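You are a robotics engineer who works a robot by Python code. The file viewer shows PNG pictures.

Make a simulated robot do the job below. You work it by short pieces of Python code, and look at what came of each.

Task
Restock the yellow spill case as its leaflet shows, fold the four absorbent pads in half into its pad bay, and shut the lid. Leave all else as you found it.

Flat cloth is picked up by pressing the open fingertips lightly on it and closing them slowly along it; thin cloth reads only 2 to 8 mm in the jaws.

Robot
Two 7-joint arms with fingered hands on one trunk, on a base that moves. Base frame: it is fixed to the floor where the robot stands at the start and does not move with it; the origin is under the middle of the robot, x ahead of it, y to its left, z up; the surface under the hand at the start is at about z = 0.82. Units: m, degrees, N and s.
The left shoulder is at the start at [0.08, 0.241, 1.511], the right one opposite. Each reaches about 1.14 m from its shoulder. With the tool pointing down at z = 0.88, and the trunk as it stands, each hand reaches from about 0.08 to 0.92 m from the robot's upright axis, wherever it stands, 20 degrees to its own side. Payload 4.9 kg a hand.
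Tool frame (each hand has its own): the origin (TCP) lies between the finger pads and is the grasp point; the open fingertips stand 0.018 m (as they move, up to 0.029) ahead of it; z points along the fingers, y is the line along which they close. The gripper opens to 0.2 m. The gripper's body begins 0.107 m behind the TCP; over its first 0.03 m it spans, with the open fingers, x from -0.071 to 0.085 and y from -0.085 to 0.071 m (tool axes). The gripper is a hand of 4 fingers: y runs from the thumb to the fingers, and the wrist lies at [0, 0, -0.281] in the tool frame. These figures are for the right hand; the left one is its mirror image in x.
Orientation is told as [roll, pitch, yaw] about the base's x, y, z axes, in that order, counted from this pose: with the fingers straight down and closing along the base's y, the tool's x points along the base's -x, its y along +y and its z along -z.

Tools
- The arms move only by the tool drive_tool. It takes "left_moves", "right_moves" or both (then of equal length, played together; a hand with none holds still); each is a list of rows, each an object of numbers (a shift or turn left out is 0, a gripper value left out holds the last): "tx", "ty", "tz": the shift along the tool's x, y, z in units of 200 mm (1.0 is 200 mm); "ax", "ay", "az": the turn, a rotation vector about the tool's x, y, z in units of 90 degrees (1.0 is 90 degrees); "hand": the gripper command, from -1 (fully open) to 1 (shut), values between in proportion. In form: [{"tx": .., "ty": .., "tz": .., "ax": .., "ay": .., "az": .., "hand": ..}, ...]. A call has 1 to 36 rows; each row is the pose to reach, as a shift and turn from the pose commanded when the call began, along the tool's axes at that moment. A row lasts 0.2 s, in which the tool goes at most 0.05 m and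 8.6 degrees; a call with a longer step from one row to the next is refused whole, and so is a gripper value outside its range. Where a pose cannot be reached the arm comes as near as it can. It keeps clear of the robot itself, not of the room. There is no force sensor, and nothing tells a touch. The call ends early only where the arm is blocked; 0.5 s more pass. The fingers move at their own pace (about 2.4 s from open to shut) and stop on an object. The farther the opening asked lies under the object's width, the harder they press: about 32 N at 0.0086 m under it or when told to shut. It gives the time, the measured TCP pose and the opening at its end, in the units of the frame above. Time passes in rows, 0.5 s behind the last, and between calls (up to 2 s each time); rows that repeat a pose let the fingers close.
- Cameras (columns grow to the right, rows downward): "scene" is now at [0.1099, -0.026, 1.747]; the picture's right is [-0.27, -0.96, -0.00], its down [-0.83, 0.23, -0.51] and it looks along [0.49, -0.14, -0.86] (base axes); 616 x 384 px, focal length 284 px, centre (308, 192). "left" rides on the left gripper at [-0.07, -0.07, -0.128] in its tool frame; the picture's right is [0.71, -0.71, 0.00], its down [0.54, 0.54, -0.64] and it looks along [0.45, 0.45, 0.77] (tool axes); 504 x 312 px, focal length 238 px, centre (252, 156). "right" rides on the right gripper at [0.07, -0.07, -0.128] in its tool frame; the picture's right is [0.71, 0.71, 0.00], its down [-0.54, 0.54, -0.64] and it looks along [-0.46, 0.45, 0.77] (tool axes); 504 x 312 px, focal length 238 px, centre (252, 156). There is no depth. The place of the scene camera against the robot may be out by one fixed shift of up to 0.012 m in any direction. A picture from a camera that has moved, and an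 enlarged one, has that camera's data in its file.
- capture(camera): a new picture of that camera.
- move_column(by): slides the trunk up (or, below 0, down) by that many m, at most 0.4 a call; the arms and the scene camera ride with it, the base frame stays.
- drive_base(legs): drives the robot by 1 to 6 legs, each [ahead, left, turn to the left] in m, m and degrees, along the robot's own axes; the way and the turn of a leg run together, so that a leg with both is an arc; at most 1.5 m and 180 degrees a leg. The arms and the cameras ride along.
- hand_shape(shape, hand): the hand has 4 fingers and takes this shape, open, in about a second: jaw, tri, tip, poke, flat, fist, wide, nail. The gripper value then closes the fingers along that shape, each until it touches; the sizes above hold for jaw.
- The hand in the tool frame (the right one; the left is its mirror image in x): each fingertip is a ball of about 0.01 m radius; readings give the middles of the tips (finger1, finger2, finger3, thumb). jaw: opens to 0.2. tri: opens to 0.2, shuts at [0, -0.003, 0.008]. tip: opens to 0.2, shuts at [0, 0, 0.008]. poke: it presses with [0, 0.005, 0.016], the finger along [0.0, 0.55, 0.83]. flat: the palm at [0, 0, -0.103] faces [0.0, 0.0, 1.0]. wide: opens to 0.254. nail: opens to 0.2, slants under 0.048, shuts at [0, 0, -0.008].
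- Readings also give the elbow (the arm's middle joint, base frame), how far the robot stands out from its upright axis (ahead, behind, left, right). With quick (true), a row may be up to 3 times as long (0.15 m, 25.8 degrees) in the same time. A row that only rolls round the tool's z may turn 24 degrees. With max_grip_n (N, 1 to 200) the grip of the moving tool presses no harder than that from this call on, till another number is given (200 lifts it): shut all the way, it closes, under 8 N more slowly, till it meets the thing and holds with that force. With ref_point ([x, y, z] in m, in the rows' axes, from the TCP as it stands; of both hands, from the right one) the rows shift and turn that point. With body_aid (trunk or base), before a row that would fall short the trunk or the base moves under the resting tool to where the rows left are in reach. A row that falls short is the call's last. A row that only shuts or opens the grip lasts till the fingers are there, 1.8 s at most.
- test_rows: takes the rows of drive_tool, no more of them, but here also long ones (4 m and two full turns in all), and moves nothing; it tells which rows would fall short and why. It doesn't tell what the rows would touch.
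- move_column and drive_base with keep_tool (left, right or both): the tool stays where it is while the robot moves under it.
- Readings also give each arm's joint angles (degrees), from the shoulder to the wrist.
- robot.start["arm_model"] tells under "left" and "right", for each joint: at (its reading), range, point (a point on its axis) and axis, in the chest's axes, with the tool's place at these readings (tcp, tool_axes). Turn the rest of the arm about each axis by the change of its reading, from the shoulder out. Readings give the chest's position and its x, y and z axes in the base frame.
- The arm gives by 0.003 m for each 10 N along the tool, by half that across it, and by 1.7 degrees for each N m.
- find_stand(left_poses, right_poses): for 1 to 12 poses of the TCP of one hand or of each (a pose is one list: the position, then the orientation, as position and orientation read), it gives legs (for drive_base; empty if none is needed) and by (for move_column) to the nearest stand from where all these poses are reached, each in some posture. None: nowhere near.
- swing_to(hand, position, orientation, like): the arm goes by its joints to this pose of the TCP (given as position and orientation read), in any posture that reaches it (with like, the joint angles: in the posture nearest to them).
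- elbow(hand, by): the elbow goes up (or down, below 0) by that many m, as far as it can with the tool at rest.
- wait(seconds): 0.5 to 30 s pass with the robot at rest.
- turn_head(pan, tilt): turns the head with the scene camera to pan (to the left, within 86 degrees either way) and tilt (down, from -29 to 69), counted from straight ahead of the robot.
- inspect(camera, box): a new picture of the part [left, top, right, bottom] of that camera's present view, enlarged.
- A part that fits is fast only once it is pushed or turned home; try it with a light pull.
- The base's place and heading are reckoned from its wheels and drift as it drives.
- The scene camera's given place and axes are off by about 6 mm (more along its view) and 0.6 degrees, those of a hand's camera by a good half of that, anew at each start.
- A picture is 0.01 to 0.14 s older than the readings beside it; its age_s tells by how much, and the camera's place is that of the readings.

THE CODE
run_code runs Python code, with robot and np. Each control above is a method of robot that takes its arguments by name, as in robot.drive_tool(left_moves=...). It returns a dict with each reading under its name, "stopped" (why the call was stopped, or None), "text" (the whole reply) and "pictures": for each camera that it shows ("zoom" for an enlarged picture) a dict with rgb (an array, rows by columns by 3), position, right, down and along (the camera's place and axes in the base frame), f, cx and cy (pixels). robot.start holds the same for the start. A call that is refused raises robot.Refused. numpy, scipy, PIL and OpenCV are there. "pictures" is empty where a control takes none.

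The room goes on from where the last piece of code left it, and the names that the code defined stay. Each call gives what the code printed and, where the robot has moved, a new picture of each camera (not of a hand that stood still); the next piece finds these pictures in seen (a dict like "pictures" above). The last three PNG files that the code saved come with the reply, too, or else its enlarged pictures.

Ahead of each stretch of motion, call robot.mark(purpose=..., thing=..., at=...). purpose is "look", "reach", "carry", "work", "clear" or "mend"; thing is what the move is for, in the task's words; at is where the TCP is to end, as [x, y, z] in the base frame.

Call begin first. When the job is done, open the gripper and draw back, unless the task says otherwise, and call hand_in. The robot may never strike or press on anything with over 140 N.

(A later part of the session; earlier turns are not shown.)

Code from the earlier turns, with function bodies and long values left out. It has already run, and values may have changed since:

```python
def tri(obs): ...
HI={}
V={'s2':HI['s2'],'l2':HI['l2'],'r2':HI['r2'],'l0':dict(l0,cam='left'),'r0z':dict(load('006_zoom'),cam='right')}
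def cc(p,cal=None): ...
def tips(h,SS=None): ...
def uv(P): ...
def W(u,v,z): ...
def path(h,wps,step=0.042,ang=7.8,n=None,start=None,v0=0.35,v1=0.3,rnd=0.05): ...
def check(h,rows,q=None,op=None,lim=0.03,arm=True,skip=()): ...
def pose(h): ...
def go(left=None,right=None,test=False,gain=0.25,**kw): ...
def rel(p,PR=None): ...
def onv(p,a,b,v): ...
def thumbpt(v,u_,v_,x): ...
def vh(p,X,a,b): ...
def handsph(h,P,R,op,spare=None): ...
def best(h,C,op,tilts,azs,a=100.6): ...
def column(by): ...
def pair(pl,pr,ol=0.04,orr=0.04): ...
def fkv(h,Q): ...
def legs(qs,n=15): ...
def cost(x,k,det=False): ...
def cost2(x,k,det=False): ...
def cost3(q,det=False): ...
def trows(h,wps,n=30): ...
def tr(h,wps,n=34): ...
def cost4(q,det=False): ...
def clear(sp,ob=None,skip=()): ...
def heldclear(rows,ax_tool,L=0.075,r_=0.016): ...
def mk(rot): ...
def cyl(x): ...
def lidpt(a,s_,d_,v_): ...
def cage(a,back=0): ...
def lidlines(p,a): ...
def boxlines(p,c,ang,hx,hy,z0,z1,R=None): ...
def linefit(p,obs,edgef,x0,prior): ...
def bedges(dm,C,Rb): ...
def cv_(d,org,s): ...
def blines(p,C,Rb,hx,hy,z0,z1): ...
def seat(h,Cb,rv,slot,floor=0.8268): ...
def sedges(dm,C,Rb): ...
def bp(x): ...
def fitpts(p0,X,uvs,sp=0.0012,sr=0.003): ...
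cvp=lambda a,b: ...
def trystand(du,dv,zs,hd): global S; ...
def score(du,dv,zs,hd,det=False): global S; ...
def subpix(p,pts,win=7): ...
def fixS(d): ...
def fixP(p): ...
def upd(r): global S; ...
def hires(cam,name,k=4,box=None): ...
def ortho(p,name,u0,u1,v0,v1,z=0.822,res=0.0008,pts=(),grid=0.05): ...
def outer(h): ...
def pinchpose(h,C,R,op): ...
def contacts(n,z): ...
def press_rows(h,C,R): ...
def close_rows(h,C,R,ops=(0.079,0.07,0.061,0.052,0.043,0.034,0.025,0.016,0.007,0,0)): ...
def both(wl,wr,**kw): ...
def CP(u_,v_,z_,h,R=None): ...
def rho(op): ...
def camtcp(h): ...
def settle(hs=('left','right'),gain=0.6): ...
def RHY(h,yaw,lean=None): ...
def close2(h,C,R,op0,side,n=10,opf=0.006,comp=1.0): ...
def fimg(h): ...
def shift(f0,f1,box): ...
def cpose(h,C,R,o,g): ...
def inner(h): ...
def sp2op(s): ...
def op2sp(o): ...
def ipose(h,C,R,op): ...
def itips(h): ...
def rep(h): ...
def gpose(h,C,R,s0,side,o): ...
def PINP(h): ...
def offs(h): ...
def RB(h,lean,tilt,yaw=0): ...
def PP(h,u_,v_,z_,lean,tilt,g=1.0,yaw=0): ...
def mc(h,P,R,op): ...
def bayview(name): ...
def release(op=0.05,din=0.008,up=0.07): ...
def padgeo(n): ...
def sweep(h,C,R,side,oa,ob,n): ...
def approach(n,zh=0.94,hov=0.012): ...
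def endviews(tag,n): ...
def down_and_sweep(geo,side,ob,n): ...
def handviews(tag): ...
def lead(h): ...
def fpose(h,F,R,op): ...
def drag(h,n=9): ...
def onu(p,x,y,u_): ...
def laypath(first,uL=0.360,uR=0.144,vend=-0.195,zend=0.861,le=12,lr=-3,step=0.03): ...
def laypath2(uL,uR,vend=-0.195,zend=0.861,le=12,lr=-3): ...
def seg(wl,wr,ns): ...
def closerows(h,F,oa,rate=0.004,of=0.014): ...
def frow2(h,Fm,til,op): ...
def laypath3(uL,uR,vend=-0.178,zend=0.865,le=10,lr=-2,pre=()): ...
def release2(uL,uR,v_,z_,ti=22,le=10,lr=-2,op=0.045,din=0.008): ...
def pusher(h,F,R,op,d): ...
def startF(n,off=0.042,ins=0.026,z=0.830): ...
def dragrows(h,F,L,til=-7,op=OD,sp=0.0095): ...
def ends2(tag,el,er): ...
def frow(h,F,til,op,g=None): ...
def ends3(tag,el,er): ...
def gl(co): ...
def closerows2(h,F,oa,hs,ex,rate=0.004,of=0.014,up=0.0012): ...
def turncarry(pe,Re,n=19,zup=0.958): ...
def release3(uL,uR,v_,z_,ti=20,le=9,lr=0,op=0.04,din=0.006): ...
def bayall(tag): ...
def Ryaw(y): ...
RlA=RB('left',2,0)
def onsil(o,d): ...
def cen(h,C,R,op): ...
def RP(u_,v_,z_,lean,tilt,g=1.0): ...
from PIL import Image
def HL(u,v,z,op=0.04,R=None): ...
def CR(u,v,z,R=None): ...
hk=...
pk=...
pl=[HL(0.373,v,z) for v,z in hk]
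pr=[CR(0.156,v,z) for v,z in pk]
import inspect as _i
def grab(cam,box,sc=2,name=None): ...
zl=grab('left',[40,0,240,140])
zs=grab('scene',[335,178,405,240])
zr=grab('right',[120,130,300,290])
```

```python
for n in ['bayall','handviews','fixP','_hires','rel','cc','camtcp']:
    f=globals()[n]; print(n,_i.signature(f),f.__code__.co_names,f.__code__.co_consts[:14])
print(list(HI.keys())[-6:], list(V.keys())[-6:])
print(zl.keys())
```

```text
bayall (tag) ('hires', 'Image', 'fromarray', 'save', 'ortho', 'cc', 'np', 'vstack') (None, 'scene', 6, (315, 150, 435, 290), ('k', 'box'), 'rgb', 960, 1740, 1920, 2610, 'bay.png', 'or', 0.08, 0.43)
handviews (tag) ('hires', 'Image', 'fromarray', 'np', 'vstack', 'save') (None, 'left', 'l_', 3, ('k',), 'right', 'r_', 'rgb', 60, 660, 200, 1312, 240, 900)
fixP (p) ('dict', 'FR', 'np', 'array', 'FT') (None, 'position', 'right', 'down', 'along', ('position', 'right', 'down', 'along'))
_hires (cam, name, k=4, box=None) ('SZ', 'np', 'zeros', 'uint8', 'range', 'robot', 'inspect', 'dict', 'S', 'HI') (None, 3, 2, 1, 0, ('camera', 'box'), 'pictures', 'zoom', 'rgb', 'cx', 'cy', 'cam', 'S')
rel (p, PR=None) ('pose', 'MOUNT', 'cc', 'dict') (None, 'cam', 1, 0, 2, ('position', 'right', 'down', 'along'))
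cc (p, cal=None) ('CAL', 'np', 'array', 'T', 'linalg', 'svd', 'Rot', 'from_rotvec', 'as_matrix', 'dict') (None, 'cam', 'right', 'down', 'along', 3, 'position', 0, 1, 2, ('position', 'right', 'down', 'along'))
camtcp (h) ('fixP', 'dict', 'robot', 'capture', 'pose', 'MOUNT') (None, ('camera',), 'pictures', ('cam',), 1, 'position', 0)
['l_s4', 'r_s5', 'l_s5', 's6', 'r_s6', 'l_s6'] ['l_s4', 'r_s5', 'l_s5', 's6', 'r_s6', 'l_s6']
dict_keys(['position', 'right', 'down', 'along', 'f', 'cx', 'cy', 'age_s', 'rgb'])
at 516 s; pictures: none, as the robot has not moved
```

```python
def CAM(p,cam):
    q=fixP(dict(p)); q['cam']=cam
    return cc(q)
cs,cl,cr=CAM(zs,'scene'),CAM(zl,'left'),CAM(zr,'right')
def T2(a,b):
    r=tri([(a[0],a[1]/2,a[2]/2),(b[0],b[1]/2,b[2]/2)]); return np.round(uv(r[0]),4),r[1]
print('bottom corner',T2((cs,455,297),(cl,948,314)))
print('edge cross',T2((cs,470,333),(cl,946,243)))
print('far edge at ridge',T2((cs,608,212),(cl,708,360)))
print('crease',T2((cs,692,325),(cl,640,110)))
# silhouettes: intersect rays
def sil(ca,pa,cb,pbs):
    best=None
    for i in range(len(pbs)-1):
        for t in np.linspace(0,1,21):
            q=np.array(pbs[i])*(1-t)+np.array(pbs[i+1])*t
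            r=tri([(ca,pa[0]/2,pa[1]/2),(cb,q[0]/2,q[1]/2)]); e=np.max(r[1])
            if best is None or e<best[0]: best=(e,np.round(uv(r[0]),4))
    return best
Lout=[(428,0),(460,130),(505,270),(568,415)]
Lin=[(622,0),(640,110),(668,190),(708,360)]
for pa in [(690,200),(730,255),(770,320),(795,370)]: print('outer',pa,sil(cs,pa,cl,Lout))
for pa in [(620,225),(660,270),(688,305)]: print('inner',pa,sil(cs,pa,cl,Lin))
Rtop=[(660,250),(600,340),(550,385),(512,425)]
for pa in Rtop: print('rtop',pa,sil(cr,pa,cl,Lin),sil(cr,pa,cs,[(608,212),(660,270),(692,325),(640,385),(620,520),(615,585)]))
```

```text
bottom corner (array([ 0.3201, -0.1618,  0.8415]), [0.0002, 0.0002])
edge cross (array([ 0.3092, -0.1616,  0.8399]), [0.0007, 0.0007])
far edge at ridge (array([ 0.3098, -0.1929,  0.8828]), [0.0004, 0.0004])
crease (array([ 0.2795, -0.2007,  0.872 ]), [0.0025, 0.0025])
outer (690, 200) (np.float64(0.0001), array([ 0.3412, -0.2478,  0.8124]))
outer (730, 255) (np.float64(0.0), array([ 0.3131, -0.2416,  0.8301]))
outer (770, 320) (np.float64(0.0002), array([ 0.2669, -0.2152,  0.8856]))
outer (795, 370) (np.float64(0.0004), array([ 0.2759, -0.2413,  0.8294]))
inner (620, 225) (np.float64(0.0002), array([ 0.3031, -0.1915,  0.8883]))
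inner (660, 270) (np.float64(0.0), array([ 0.2795, -0.187 ,  0.9059]))
inner (688, 305) (np.float64(0.0), array([ 0.2649, -0.1854,  0.9135]))
rtop (660, 250) (np.float64(0.0257), array([ 0.2627, -0.169 ,  0.8799])) (np.float64(0.0001), array([ 0.2137, -0.1455,  0.8915]))
rtop (600, 340) (np.float64(0.0139), array([ 0.2635, -0.1754,  0.8986])) (np.float64(0.0003), array([ 0.2415, -0.1612,  0.9017]))
rtop (550, 385) (np.float64(0.0048), array([ 0.3007, -0.1842,  0.8958])) (np.float64(0.0002), array([ 0.2558, -0.1747,  0.9075]))
rtop (512, 425) (np.float64(0.0), array([ 0.2652, -0.1852,  0.9142])) (np.float64(0.0006), array([ 0.2588, -0.1836,  0.9155]))
at 516 s; pictures: none, as the robot has not moved
```

```python
pr0=[tuple(pose('right')[:2])+(1.0,)]
for le in (2,-6,-12,-18):
    Rl=RB('left',le,0)
    a=[cen('left',W(0.302,-0.201,0.925),Rl,0.072),cen('left',W(0.300,-0.201,0.879),Rl,0.072),cen('left',W(0.300,-0.201,0.879),Rl,0.0)]
    print(le); pair(a,pr0,0.072,0.0); check('left',a,lim=0.03)
```

```text
2
arms apart (0.006, 1)
left 3 rows; close: {'foam': (0.015, 1), 'acidB': (0.022, 1), 'acidC': (0.013, 1), 'eyeB': (0.022, 1), 'eyeC': (0.017, 1)} ik err 0.0 q [  6.  69. -97.  84.  68. -82.  63.] elbow [0.37 0.2  1.25]
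-6
arms apart (0.029, 1)
left 3 rows; close: {'foam': (0.013, 1), 'acidB': (0.018, 1), 'acidC': (0.009, 1), 'eyeB': (0.024, 1), 'eyeC': (0.018, 1)} ik err 0.0 q [  8.  67. -94.  79.  74. -81.  56.] elbow [0.37 0.21 1.24]
-12
arms apart (0.046, 1)
left 3 rows; close: {'foam': (0.01, 1), 'acidB': (0.015, 1), 'acidC': (0.007, 1), 'eyeB': (0.026, 1), 'eyeC': (0.02, 1)} ik err 0.0 q [  8.  66. -92.  76.  79. -82.  50.] elbow [0.37 0.21 1.23]
-18
arms apart (0.064, 1)
left 3 rows; close: {'lid_F': (0.022, 0), 'foam': (0.008, 1), 'acidB': (0.011, 1), 'acidC': (0.006, 1), 'eyeB': (0.027, 1), 'eyeC': (0.021, 1), 'arm-lid_F': (0.026, 0)} ik err 0.0 q [  8.  65. -89.  71.  84. -83.  45.] elbow [0.37 0.21 1.22]
at 516 s; pictures: none, as the robot has not moved
```

```python
RlP=RB('left',-4,-8)
wl=[cen('left',W(0.348,-0.155,0.925),RlA,0.05),cen('left',W(0.325,-0.185,0.940),RlP,0.064),cen('left',W(0.303,-0.200,0.925),RlP,0.066),cen('left',W(0.300,-0.201,0.879),RlP,0.066)]
pl=path('left',wl,step=0.025,rnd=0.02)
pair(pl,pr0,0.066,0.0); check('left',pl,lim=0.03)
robot.mark(purpose='mend',thing='white absorbent pad',at=[float(x) for x in pl[-1][0]])
go(left=pl,max_grip_n=9)
rep('left'); print([np.round(uv(t),3) for t in tips('left')])
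bayall('s7')
```

```text
arms apart (0.021, 7)
left 8 rows; close: {'foam': (0.019, 7), 'acidB': (0.026, 7), 'acidC': (0.019, 7), 'eyeC': (0.026, 7)} ik err 0.0 q [ 13.  66. -96.  88.  68. -75.  59.] elbow [0.39 0.24 1.22]
left 8 rows; at uv [ 0.2992 -0.1999  0.8871] err mm [-1.4  0.   0.2] deg [0.2 0.1 0.2] open 0.0642 q [13.7, 66.1, -96.0, 88.7, 67.8, -75.3, 59.7] elbow uv [0.386 0.246 1.226] t 517.9
["left joints allow a turn about the tool's z of: [230.0, -140.0]"]
left open 0.0642 [[-0.0419, -0.0003, 0.0085], [-0.0002, 0.0428, 0.0084], [0.0419, 0.0004, 0.0085], [0.0001, -0.043, 0.0085]] 
  inner [array([ 0.2689, -0.2299,  0.8848]), array([ 0.2682, -0.1706,  0.8767])] cam-cmd [-0.5 -1.  -0.1]
[array([ 0.269, -0.23 ,  0.885]), array([ 0.329, -0.231,  0.881]), array([ 0.328, -0.172,  0.873]), array([ 0.268, -0.171,  0.877])]
at 518 s; pictures: scene, left, bay.png, or.png, hands.png
```

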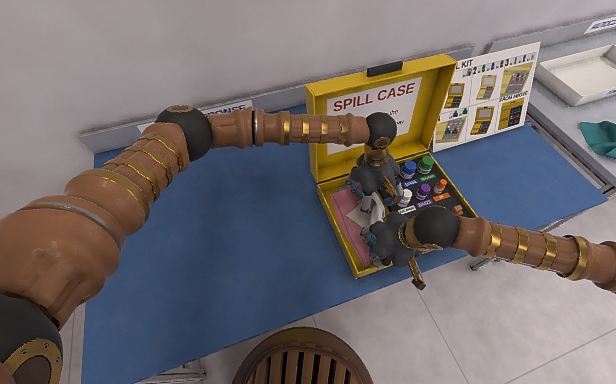

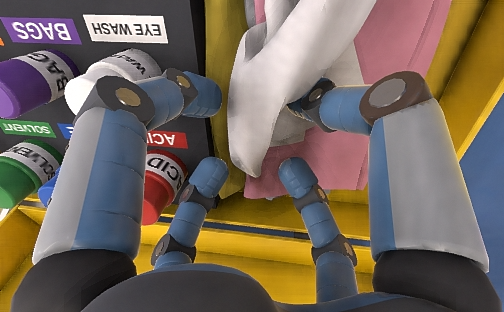

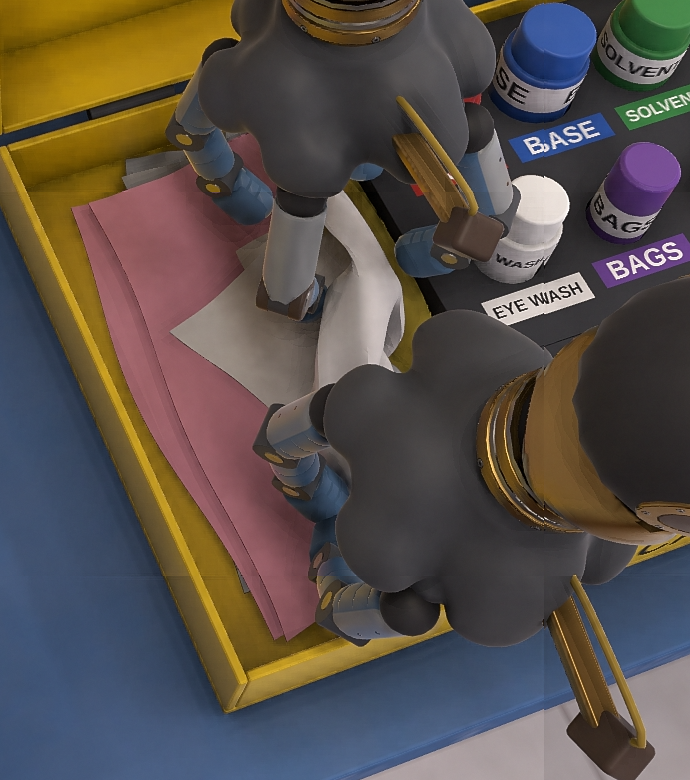

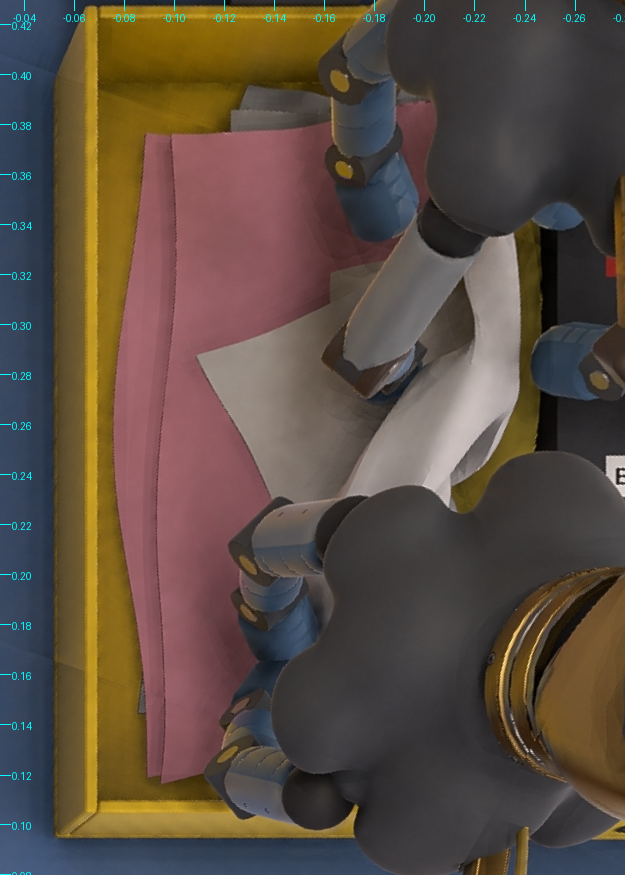

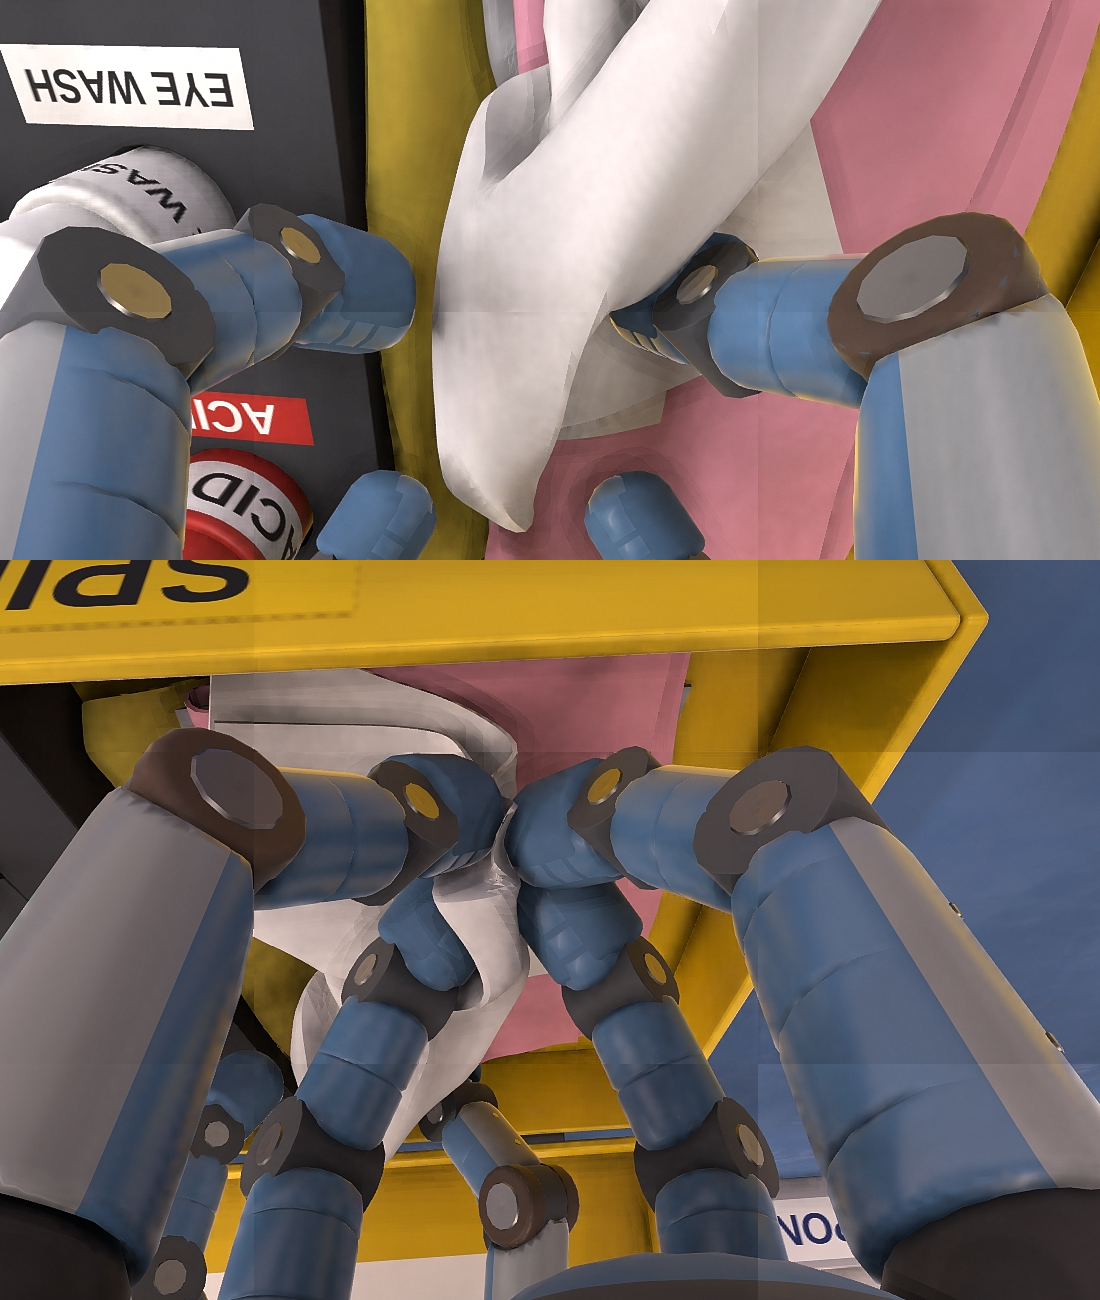

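```python
rows=[cen('left',W(0.299,-0.201,0.878),RlP,o) for o in (0.054,0.042,0.03,0.018,0.006,0.0,0.0,0.0)]
robot.mark(purpose='mend',thing='white absorbent pad',at=[float(x) for x in rows[-1][0]])
go(left=rows,max_grip_n=9)
rep('left'); print([np.round(uv(t),3) for t in tips('left')])
bayall('s8')
```

```text
left 8 rows; at uv [ 0.2997 -0.2     0.8868] err mm [ 0.1 -0.1  0.9] deg [0.1 0.  0.2] open 0.0193 q [13.7, 66.1, -96.0, 88.7, 67.7, -75.2, 59.7] elbow uv [0.386 0.246 1.226] t 522.0
["left joints allow a turn about the tool's z of: [230.0, -140.0]"]
left open 0.0193 [[-0.0136, 0.0001, 0.0043], [-0.0017, 0.0133, 0.0053], [0.015, -0.0019, 0.0048], [-0.0001, -0.0134, 0.0059]] 
  inner [array([ 0.2899, -0.2102,  0.8845]), array([ 0.2897, -0.1915,  0.8803])] cam-cmd [ 0.1 -0.4 -1.3]
[array([ 0.29 , -0.21 ,  0.885]), array([ 0.307, -0.211,  0.882]), array([ 0.309, -0.189,  0.88 ]), array([ 0.29 , -0.191,  0.88 ])]
at 522 s; pictures: scene, left, bay.png, or.png, hands.png
```

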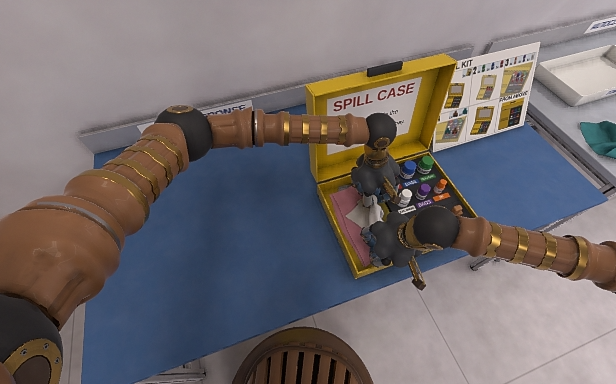

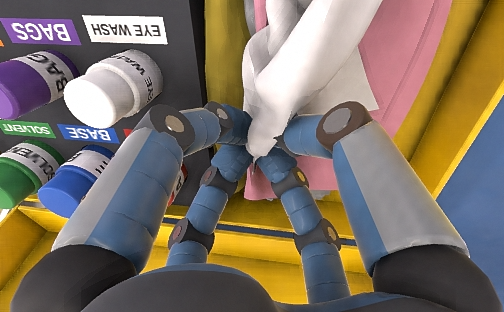

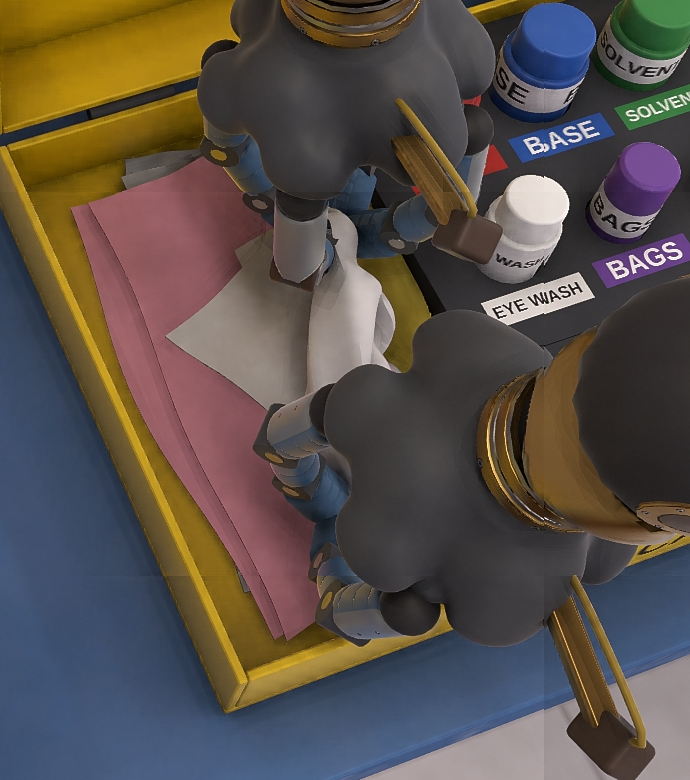

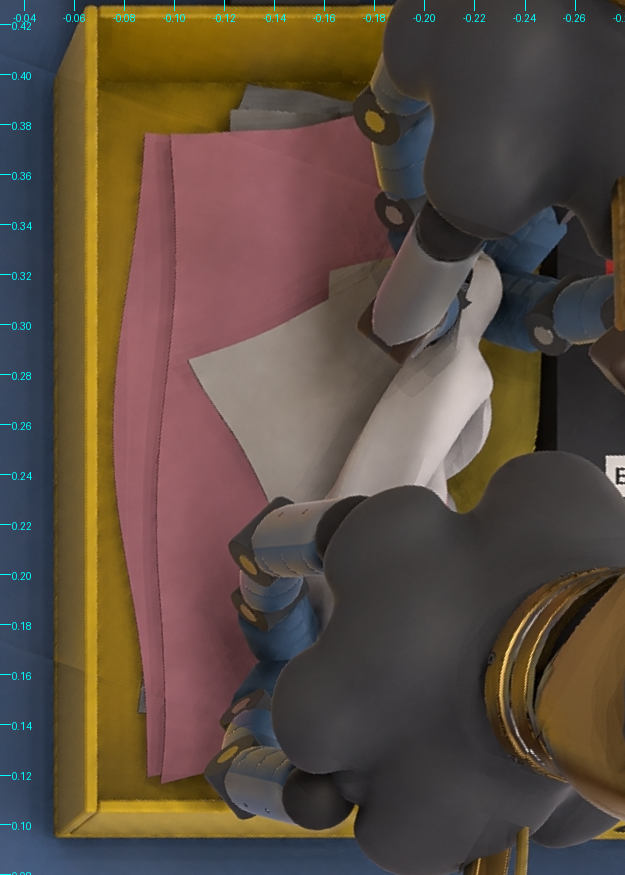

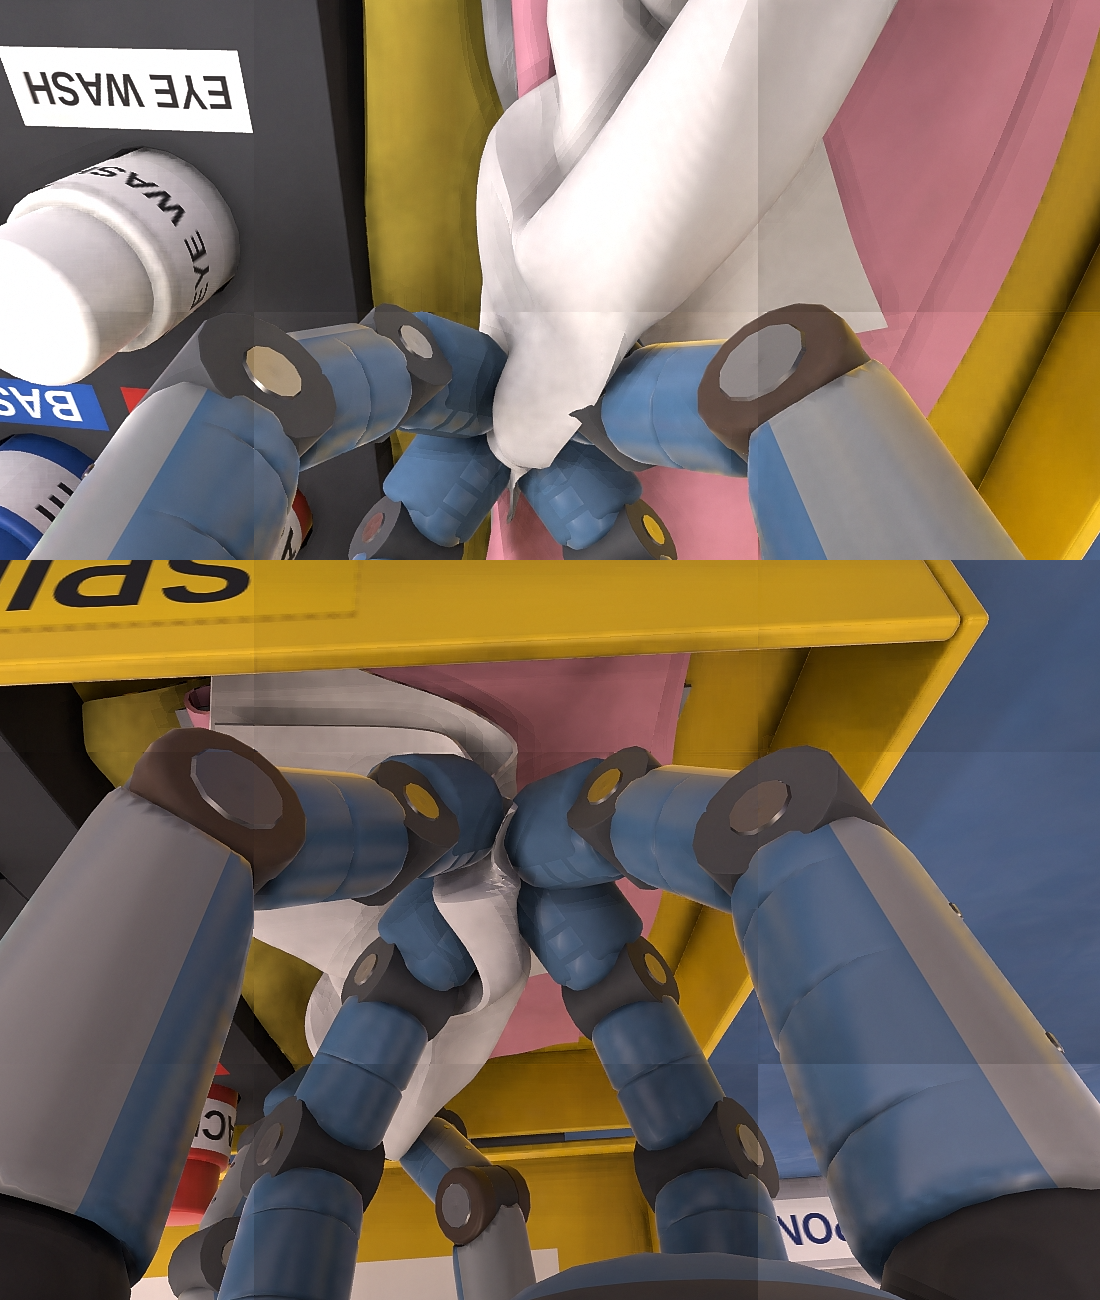

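```python
RlQ=RB('left',0,-8); RrQ=RB('right',17,-3)
def CL(u,v,z,R=None): return cen('left',W(u,v,z),RlQ if R is None else R,0.0)
wl=[CL(0.315,-0.203,0.912,RlP),CL(0.345,-0.215,0.950),CL(0.362,-0.228,0.975)]
wr=[CR(0.156,-0.170,0.902),CR(0.156,-0.205,0.935,RrQ),CR(0.156,-0.228,0.958,RrQ)]
pl,pr=seg(wl,wr,[3,3,3])
pair(pl,pr,0.0,0.0); check('left',pl,lim=0.03); check('right',pr,lim=0.03)
robot.mark(purpose='mend',thing='white absorbent pad',at=[float(x) for x in pl[-1][0]])
go(left=pl,right=pr)
rep('right');rep('left')
bayall('s9')
```

```text
arms apart (0.026, 0)
left 9 rows; close: {} ik err 0.0 q [ 11.  74. -90.  84.  72. -80.  56.] elbow [0.4  0.22 1.29]
right 9 rows; close: {'cF': (0.027, 0)} ik err 0.0 q [  69.   81. -117.  139.   49.  -71.    5.] elbow [-0.23 -0.48  1.33]
left 9 rows; at uv [ 0.3598 -0.2287  0.9821] err mm [-2.2 -1.8 -0.8] deg [ 0.  -0.  -0.1] open 0.0163 q [11.6, 73.9, -90.7, 85.6, 72.1, -80.2, 57.0] elbow uv [0.404 0.225 1.286] t 524.3
right 9 rows; at uv [ 0.1549 -0.2269  0.9658] err mm [1.2 0.7 0.2] deg [-0.  -0.2 -0.2] open 0.0225 q [68.2, 80.5, -116.5, 139.3, 47.8, -71.9, 6.3] elbow uv [-0.228 -0.484  1.322] t 524.3
["left joints allow a turn about the tool's z of: [230.0, -120.0]", "right joints allow a turn about the tool's z of: [220.0, -220.0]"]
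right open 0.0225 [[0.0113, 0.0017, 0.0035], [0.0006, 0.0138, 0.0049], [-0.0148, 0.0004, 0.0049], [-0.0008, -0.0155, 0.0046]] 
  inner [array([ 0.1653, -0.2169,  0.9633]), array([ 0.1666, -0.2372,  0.9649])] cam-cmd [ 1.4 -0.3 -0.4]
left open 0.0163 [[-0.0139, -0.0009, 0.0053], [-0.0027, 0.0111, 0.0042], [0.0106, -0.0031, 0.0037], [-0.0008, -0.0149, 0.0069]] 
  inner [array([ 0.3493, -0.2385,  0.9781]), array([ 0.3487, -0.2198,  0.9739])] cam-cmd [-1.7 -2.2 -1.5]
at 525 s; pictures: scene, right, left, bay.png, or.png, hands.png
```

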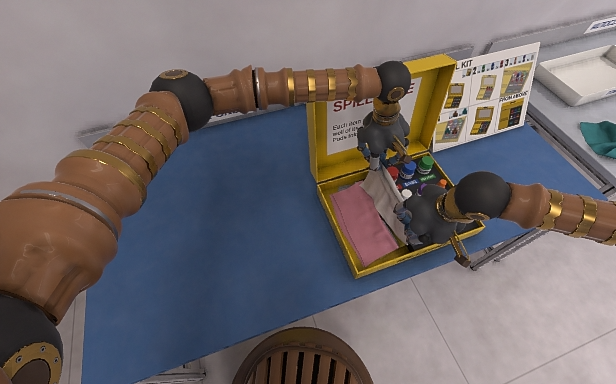

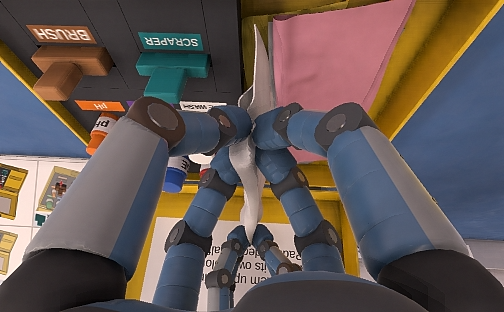

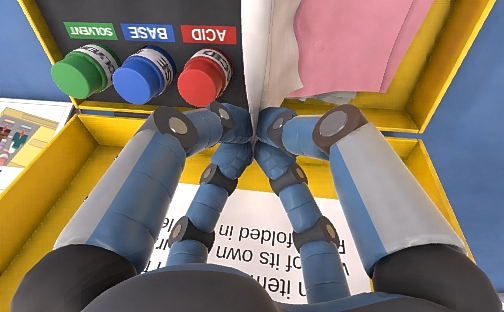

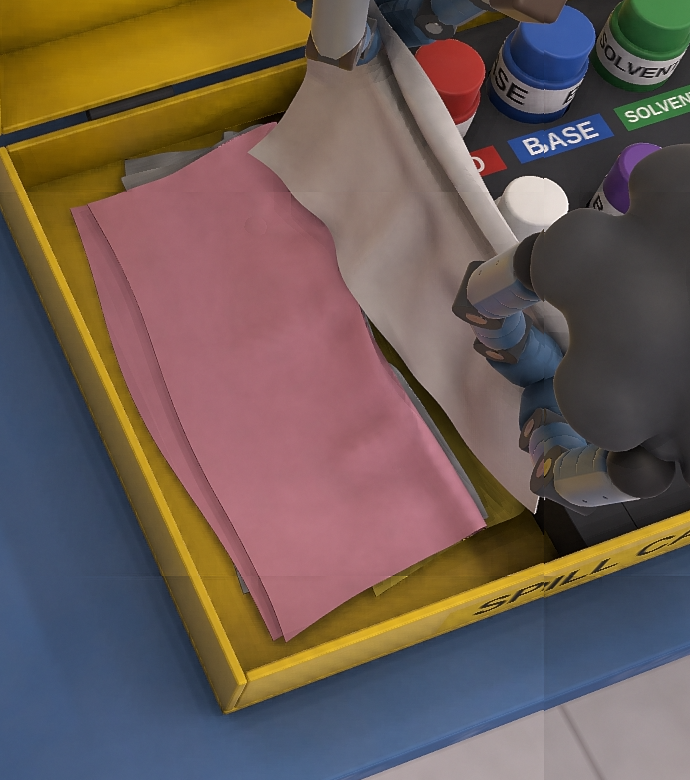

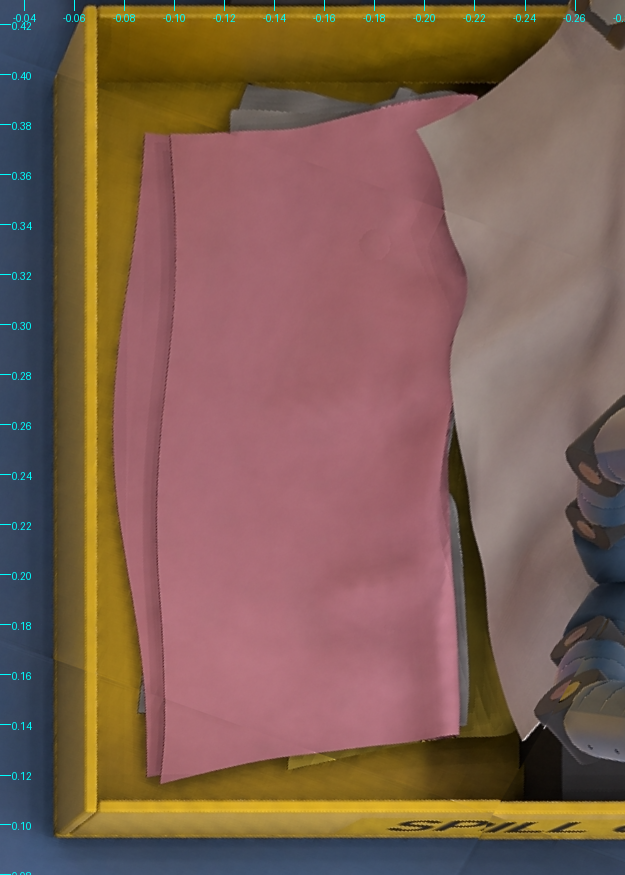

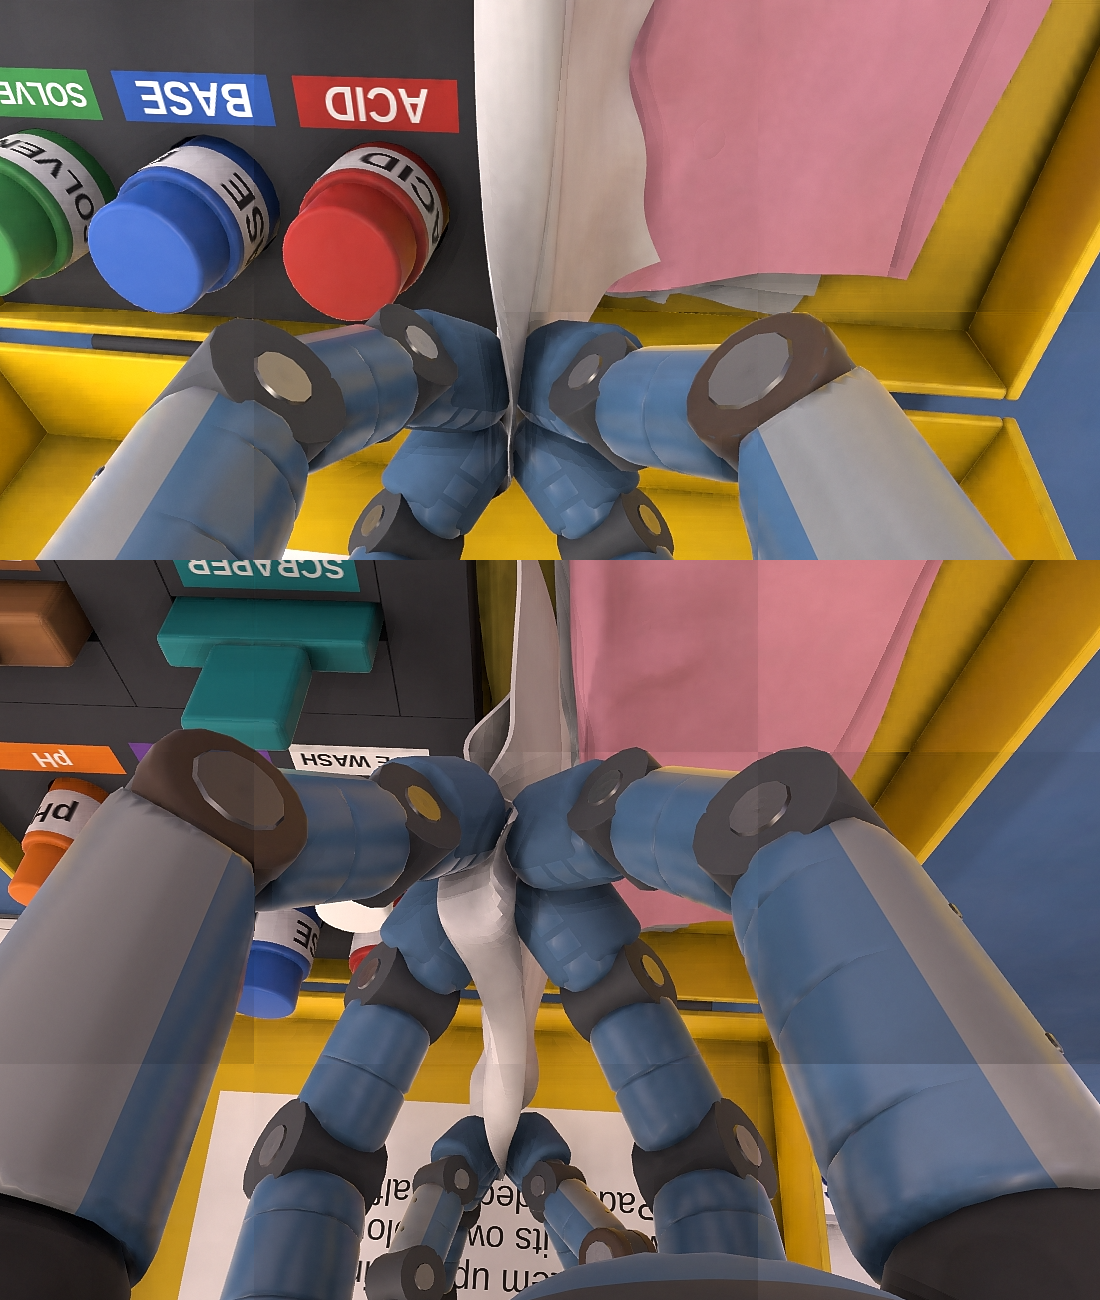

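```python
wl=[CL(0.357,-0.238,0.996)]
wr=[CR(0.160,-0.236,0.960,RrQ)]
pl,pr=seg(wl,wr,[2])
robot.mark(purpose='carry',thing='white absorbent pad',at=[float(x) for x in pl[-1][0]])
go(left=pl,right=pr)
rep('right');rep('left')
bayall('s10')
zl=grab('left',[200,0,330,130]); zr=grab('right',[200,0,330,130]); zs=grab('scene',[345,155,425,250])
```

```text
left 2 rows; at uv [ 0.3564 -0.2379  1.0033] err mm [-0.6 -1.  -0.6] deg [ 0. -0. -0.] open 0.0138 q [10.5, 75.0, -89.0, 85.4, 73.0, -81.8, 57.4] elbow uv [0.401 0.218 1.297] t 526.0
right 2 rows; at uv [ 0.1588 -0.2355  0.9689] err mm [1.2 0.1 1.3] deg [-0.1 -0.2 -0.2] open 0.0225 q [68.7, 81.2, -115.8, 138.6, 49.0, -71.1, 5.1] elbow uv [-0.231 -0.486  1.325] t 526.0
["left joints allow a turn about the tool's z of: [230.0, -120.0]", "right joints allow a turn about the tool's z of: [220.0, -220.0]"]
right open 0.0225 [[0.0113, 0.0017, 0.0035], [0.0006, 0.0138, 0.0049], [-0.0136, 0.0015, 0.0041], [-0.0008, -0.0155, 0.0046]] 
  inner [array([ 0.1692, -0.2255,  0.9664]), array([ 0.1702, -0.2441,  0.9686])] cam-cmd [ 0.4 -1.1  0.8]
left open 0.0138 [[-0.0125, 0.001, 0.0057], [-0.0036, 0.0103, 0.0055], [0.0115, -0.0033, 0.0048], [-0.0007, -0.0143, 0.0068]] 
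  inner [array([ 0.3482, -0.2481,  0.999 ]), array([ 0.3458, -0.2293,  0.9952])] cam-cmd [-1.2 -1.3 -0.6]
at 527 s; pictures: scene, right, left, left_z.png, right_z.png, scene_z.png
```

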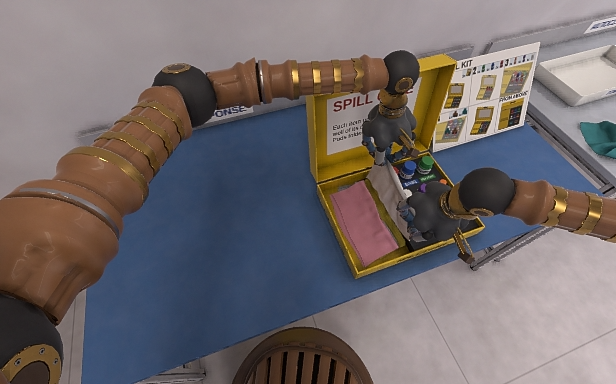

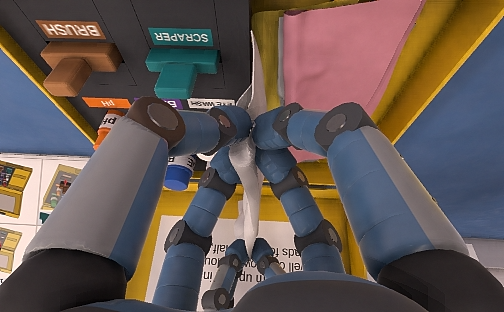

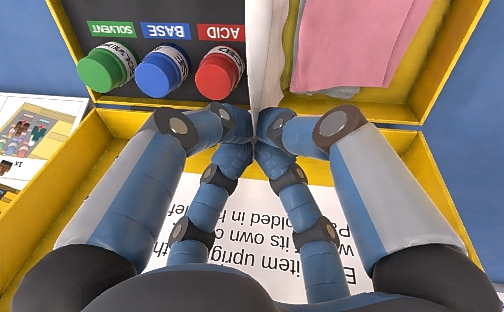

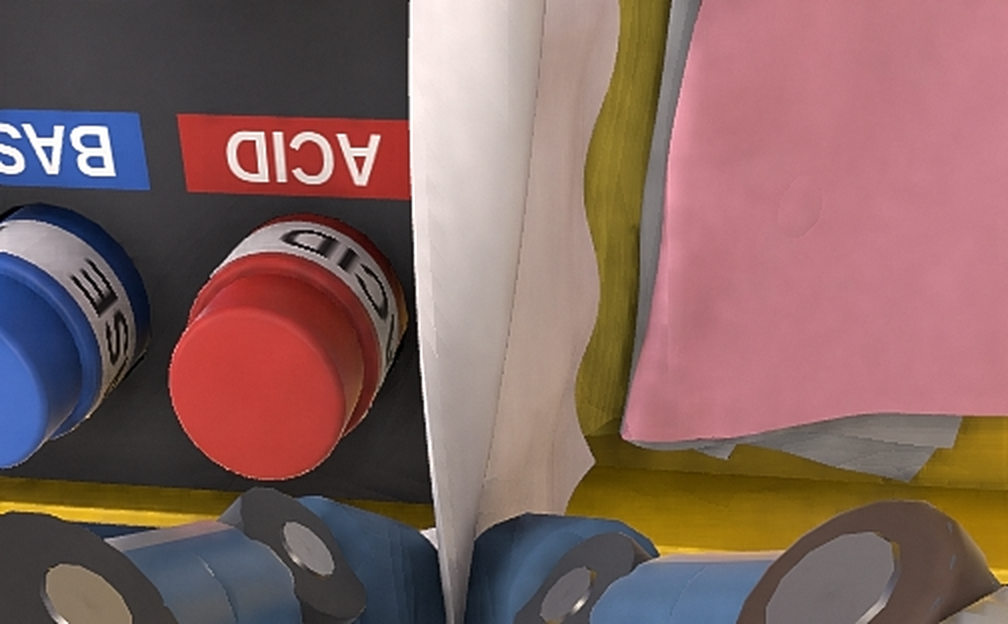

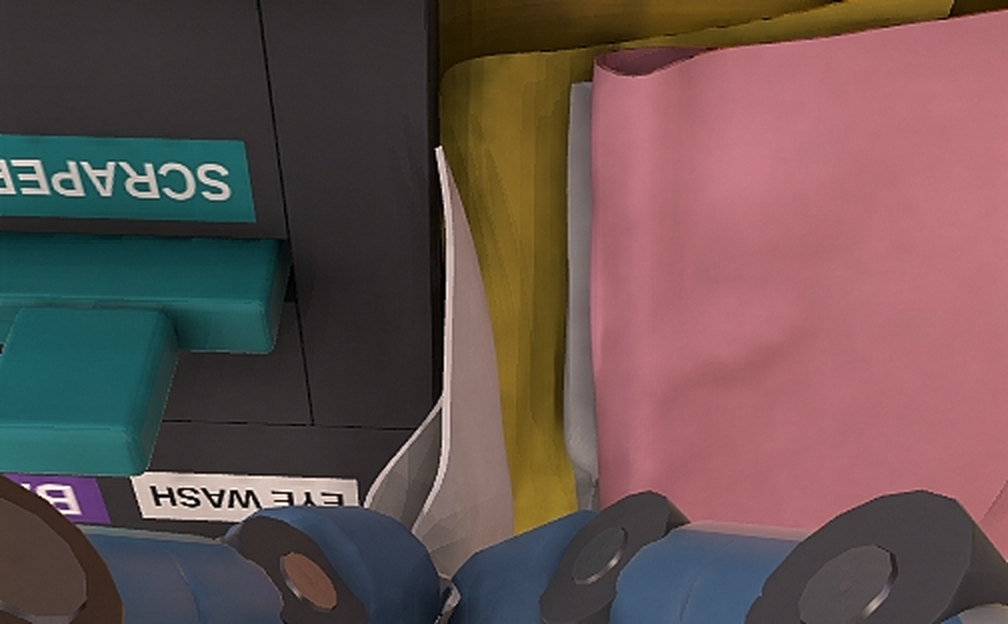

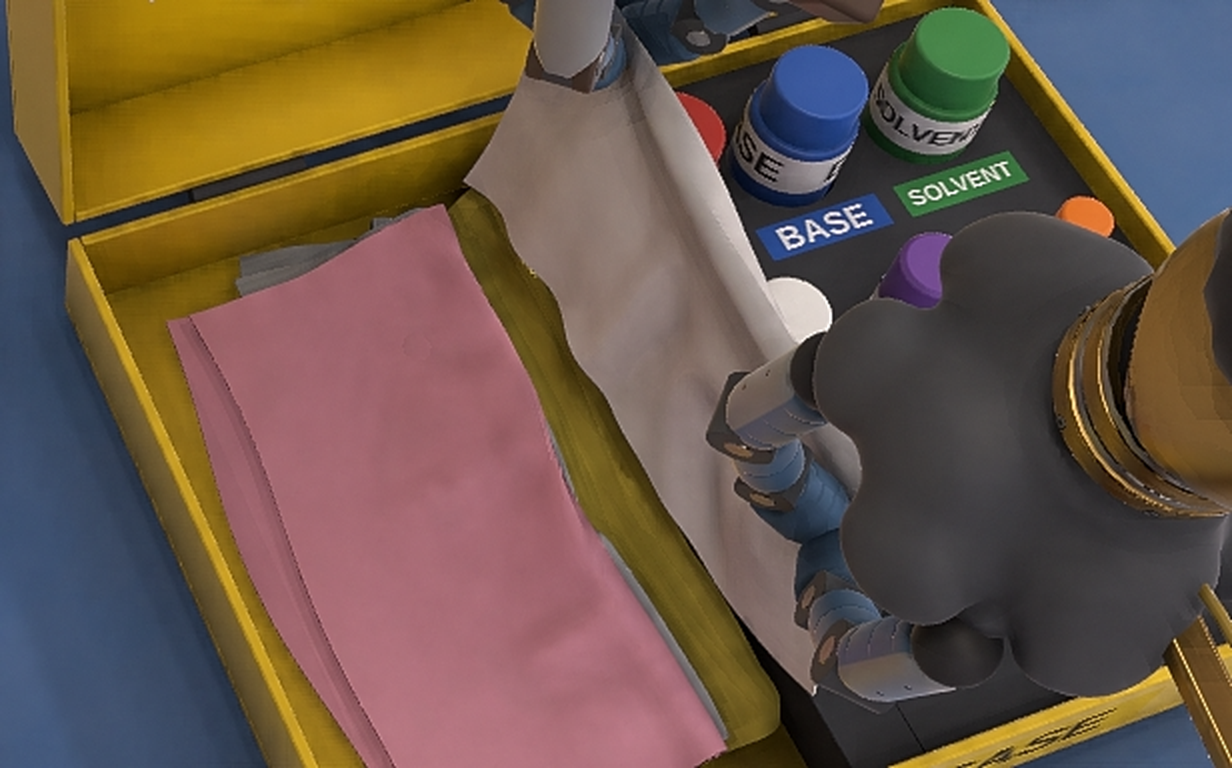

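```python
cs,cl,cr=CAM(zs,'scene'),CAM(zl,'left'),CAM(zr,'right')
print('far corner',T2((cs,466,180),(cl,595,462)))
print('near corner',T2((cs,814,694),(cr,438,148)))
print('pink far fold corner',T2((cs,443,205),(cl,622,432)))
print('pink near fold corner',T2((cs,726,748),(cr,596,62)))
E=[(466,180),(497,205),(515,250),(555,300),(570,350),(605,400),(650,480),(700,570),(750,630),(814,694)]
for pa in [(577,400),(598,280),(585,180),(618,20)]: print(pa,sil(cl,pa,cs,E))
```

```text
far corner (array([ 0.3814, -0.2203,  0.8715]), [0.0005, 0.0005])
near corner (array([ 0.1389, -0.2432,  0.8633]), [0.0006, 0.0006])
pink far fold corner (array([ 0.3821, -0.2139,  0.8543]), [0.0014, 0.0014])
pink near fold corner (array([ 0.138 , -0.2152,  0.8353]), [0.0, 0.0])
(577, 400) (np.float64(0.0002), array([ 0.3647, -0.2259,  0.873 ]))
(598, 280) (np.float64(0.0002), array([ 0.337 , -0.2232,  0.8745]))
(585, 180) (np.float64(0.0002), array([ 0.3174, -0.2278,  0.8718]))
(618, 20) (np.float64(0.0002), array([ 0.2893, -0.2234,  0.8715]))
at 527 s; pictures: none, as the robot has not moved
```

```python
fk_=[(-0.243,0.986),(-0.243,0.974),(-0.231,0.968),(-0.215,0.962),(-0.198,0.953),(-0.180,0.941),(-0.160,0.926),(-0.142,0.908),(-0.127,0.889),(-0.118,0.875),(-0.116,0.869)]
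nk_=[(-0.230,0.951),(-0.224,0.940),(-0.213,0.934),(-0.203,0.927),(-0.197,0.917),(-0.190,0.908),(-0.178,0.899),(-0.166,0.889),(-0.155,0.878),(-0.149,0.870),(-0.147,0.866)]
pl=[CL(0.353,v,z) for v,z in fk_]; pr=[CR(0.159,v,z,RrQ) for v,z in nk_]
print([round(float(np.linalg.norm(np.array([0.353,a[0],a[1]])-np.array([0.159,b[0],b[1]]))),3) for a,b in zip(fk_,nk_)])
pair(pl,pr,0.0,0.0); check('left',pl,lim=0.03); check('right',pr,lim=0.03)
robot.mark(purpose='carry',thing='white absorbent pad',at=[float(x) for x in pl[-1][0]])
go(left=pl,right=pr)
rep('right');rep('left')
bayall('s11')
```

```text
[0.198, 0.198, 0.198, 0.197, 0.197, 0.197, 0.197, 0.196, 0.196, 0.197, 0.196]
arms apart (0.057, 9)
left 11 rows; close: {'lid_L': (0.016, 10), 'lid_B': (0.027, 10), 'cL': (0.024, 10), 'cB': (0.024, 10)} ik err 0.0 q [  26.   66. -101.   97.   63.  -75.   58.] elbow [0.41 0.33 1.22]
right 11 rows; close: {'cF': (0.016, 10)} ik err 0.0 q [  61.   68. -126.  134.   33.  -75.   13.] elbow [-0.18 -0.45  1.23]
left 11 rows; at uv [ 0.3534 -0.1137  0.8771] err mm [0.4 1.2 0.2] deg [-0.  -0.1  0.1] open 0.0138 q [26.0, 66.9, -101.6, 97.9, 63.0, -74.7, 58.9] elbow uv [0.407 0.334 1.228] t 529.9
right 11 rows; at uv [ 0.157  -0.145   0.8719] err mm [ 0.4  1.6 -1.7] deg [-0.1 -0.2 -0.2] open 0.0225 q [61.0, 68.7, -126.8, 135.2, 32.2, -75.8, 14.6] elbow uv [-0.181 -0.452  1.227] t 529.9
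["left joints allow a turn about the tool's z of: [240.0, -150.0]", "right joints allow a turn about the tool's z of: [210.0, -230.0]"]
right open 0.0225 [[0.0113, 0.0017, 0.0035], [0.0006, 0.0138, 0.0049], [-0.0136, 0.0015, 0.0041], [-0.0008, -0.0155, 0.0046]] 
  inner [array([ 0.1674, -0.135 ,  0.8694]), array([ 0.1684, -0.1536,  0.8716])] cam-cmd [-0.8 -0.3 -0.3]
left open 0.0138 [[-0.0125, 0.001, 0.0057], [-0.0014, 0.0106, 0.0045], [0.0115, -0.0033, 0.0048], [-0.0007, -0.0143, 0.0068]] 
  inner [array([ 0.3452, -0.1239,  0.8728]), array([ 0.3428, -0.1051,  0.869 ])] cam-cmd [ 0.1  1.  -1.5]
at 530 s; pictures: scene, right, left, bay.png, or.png, hands.png
```

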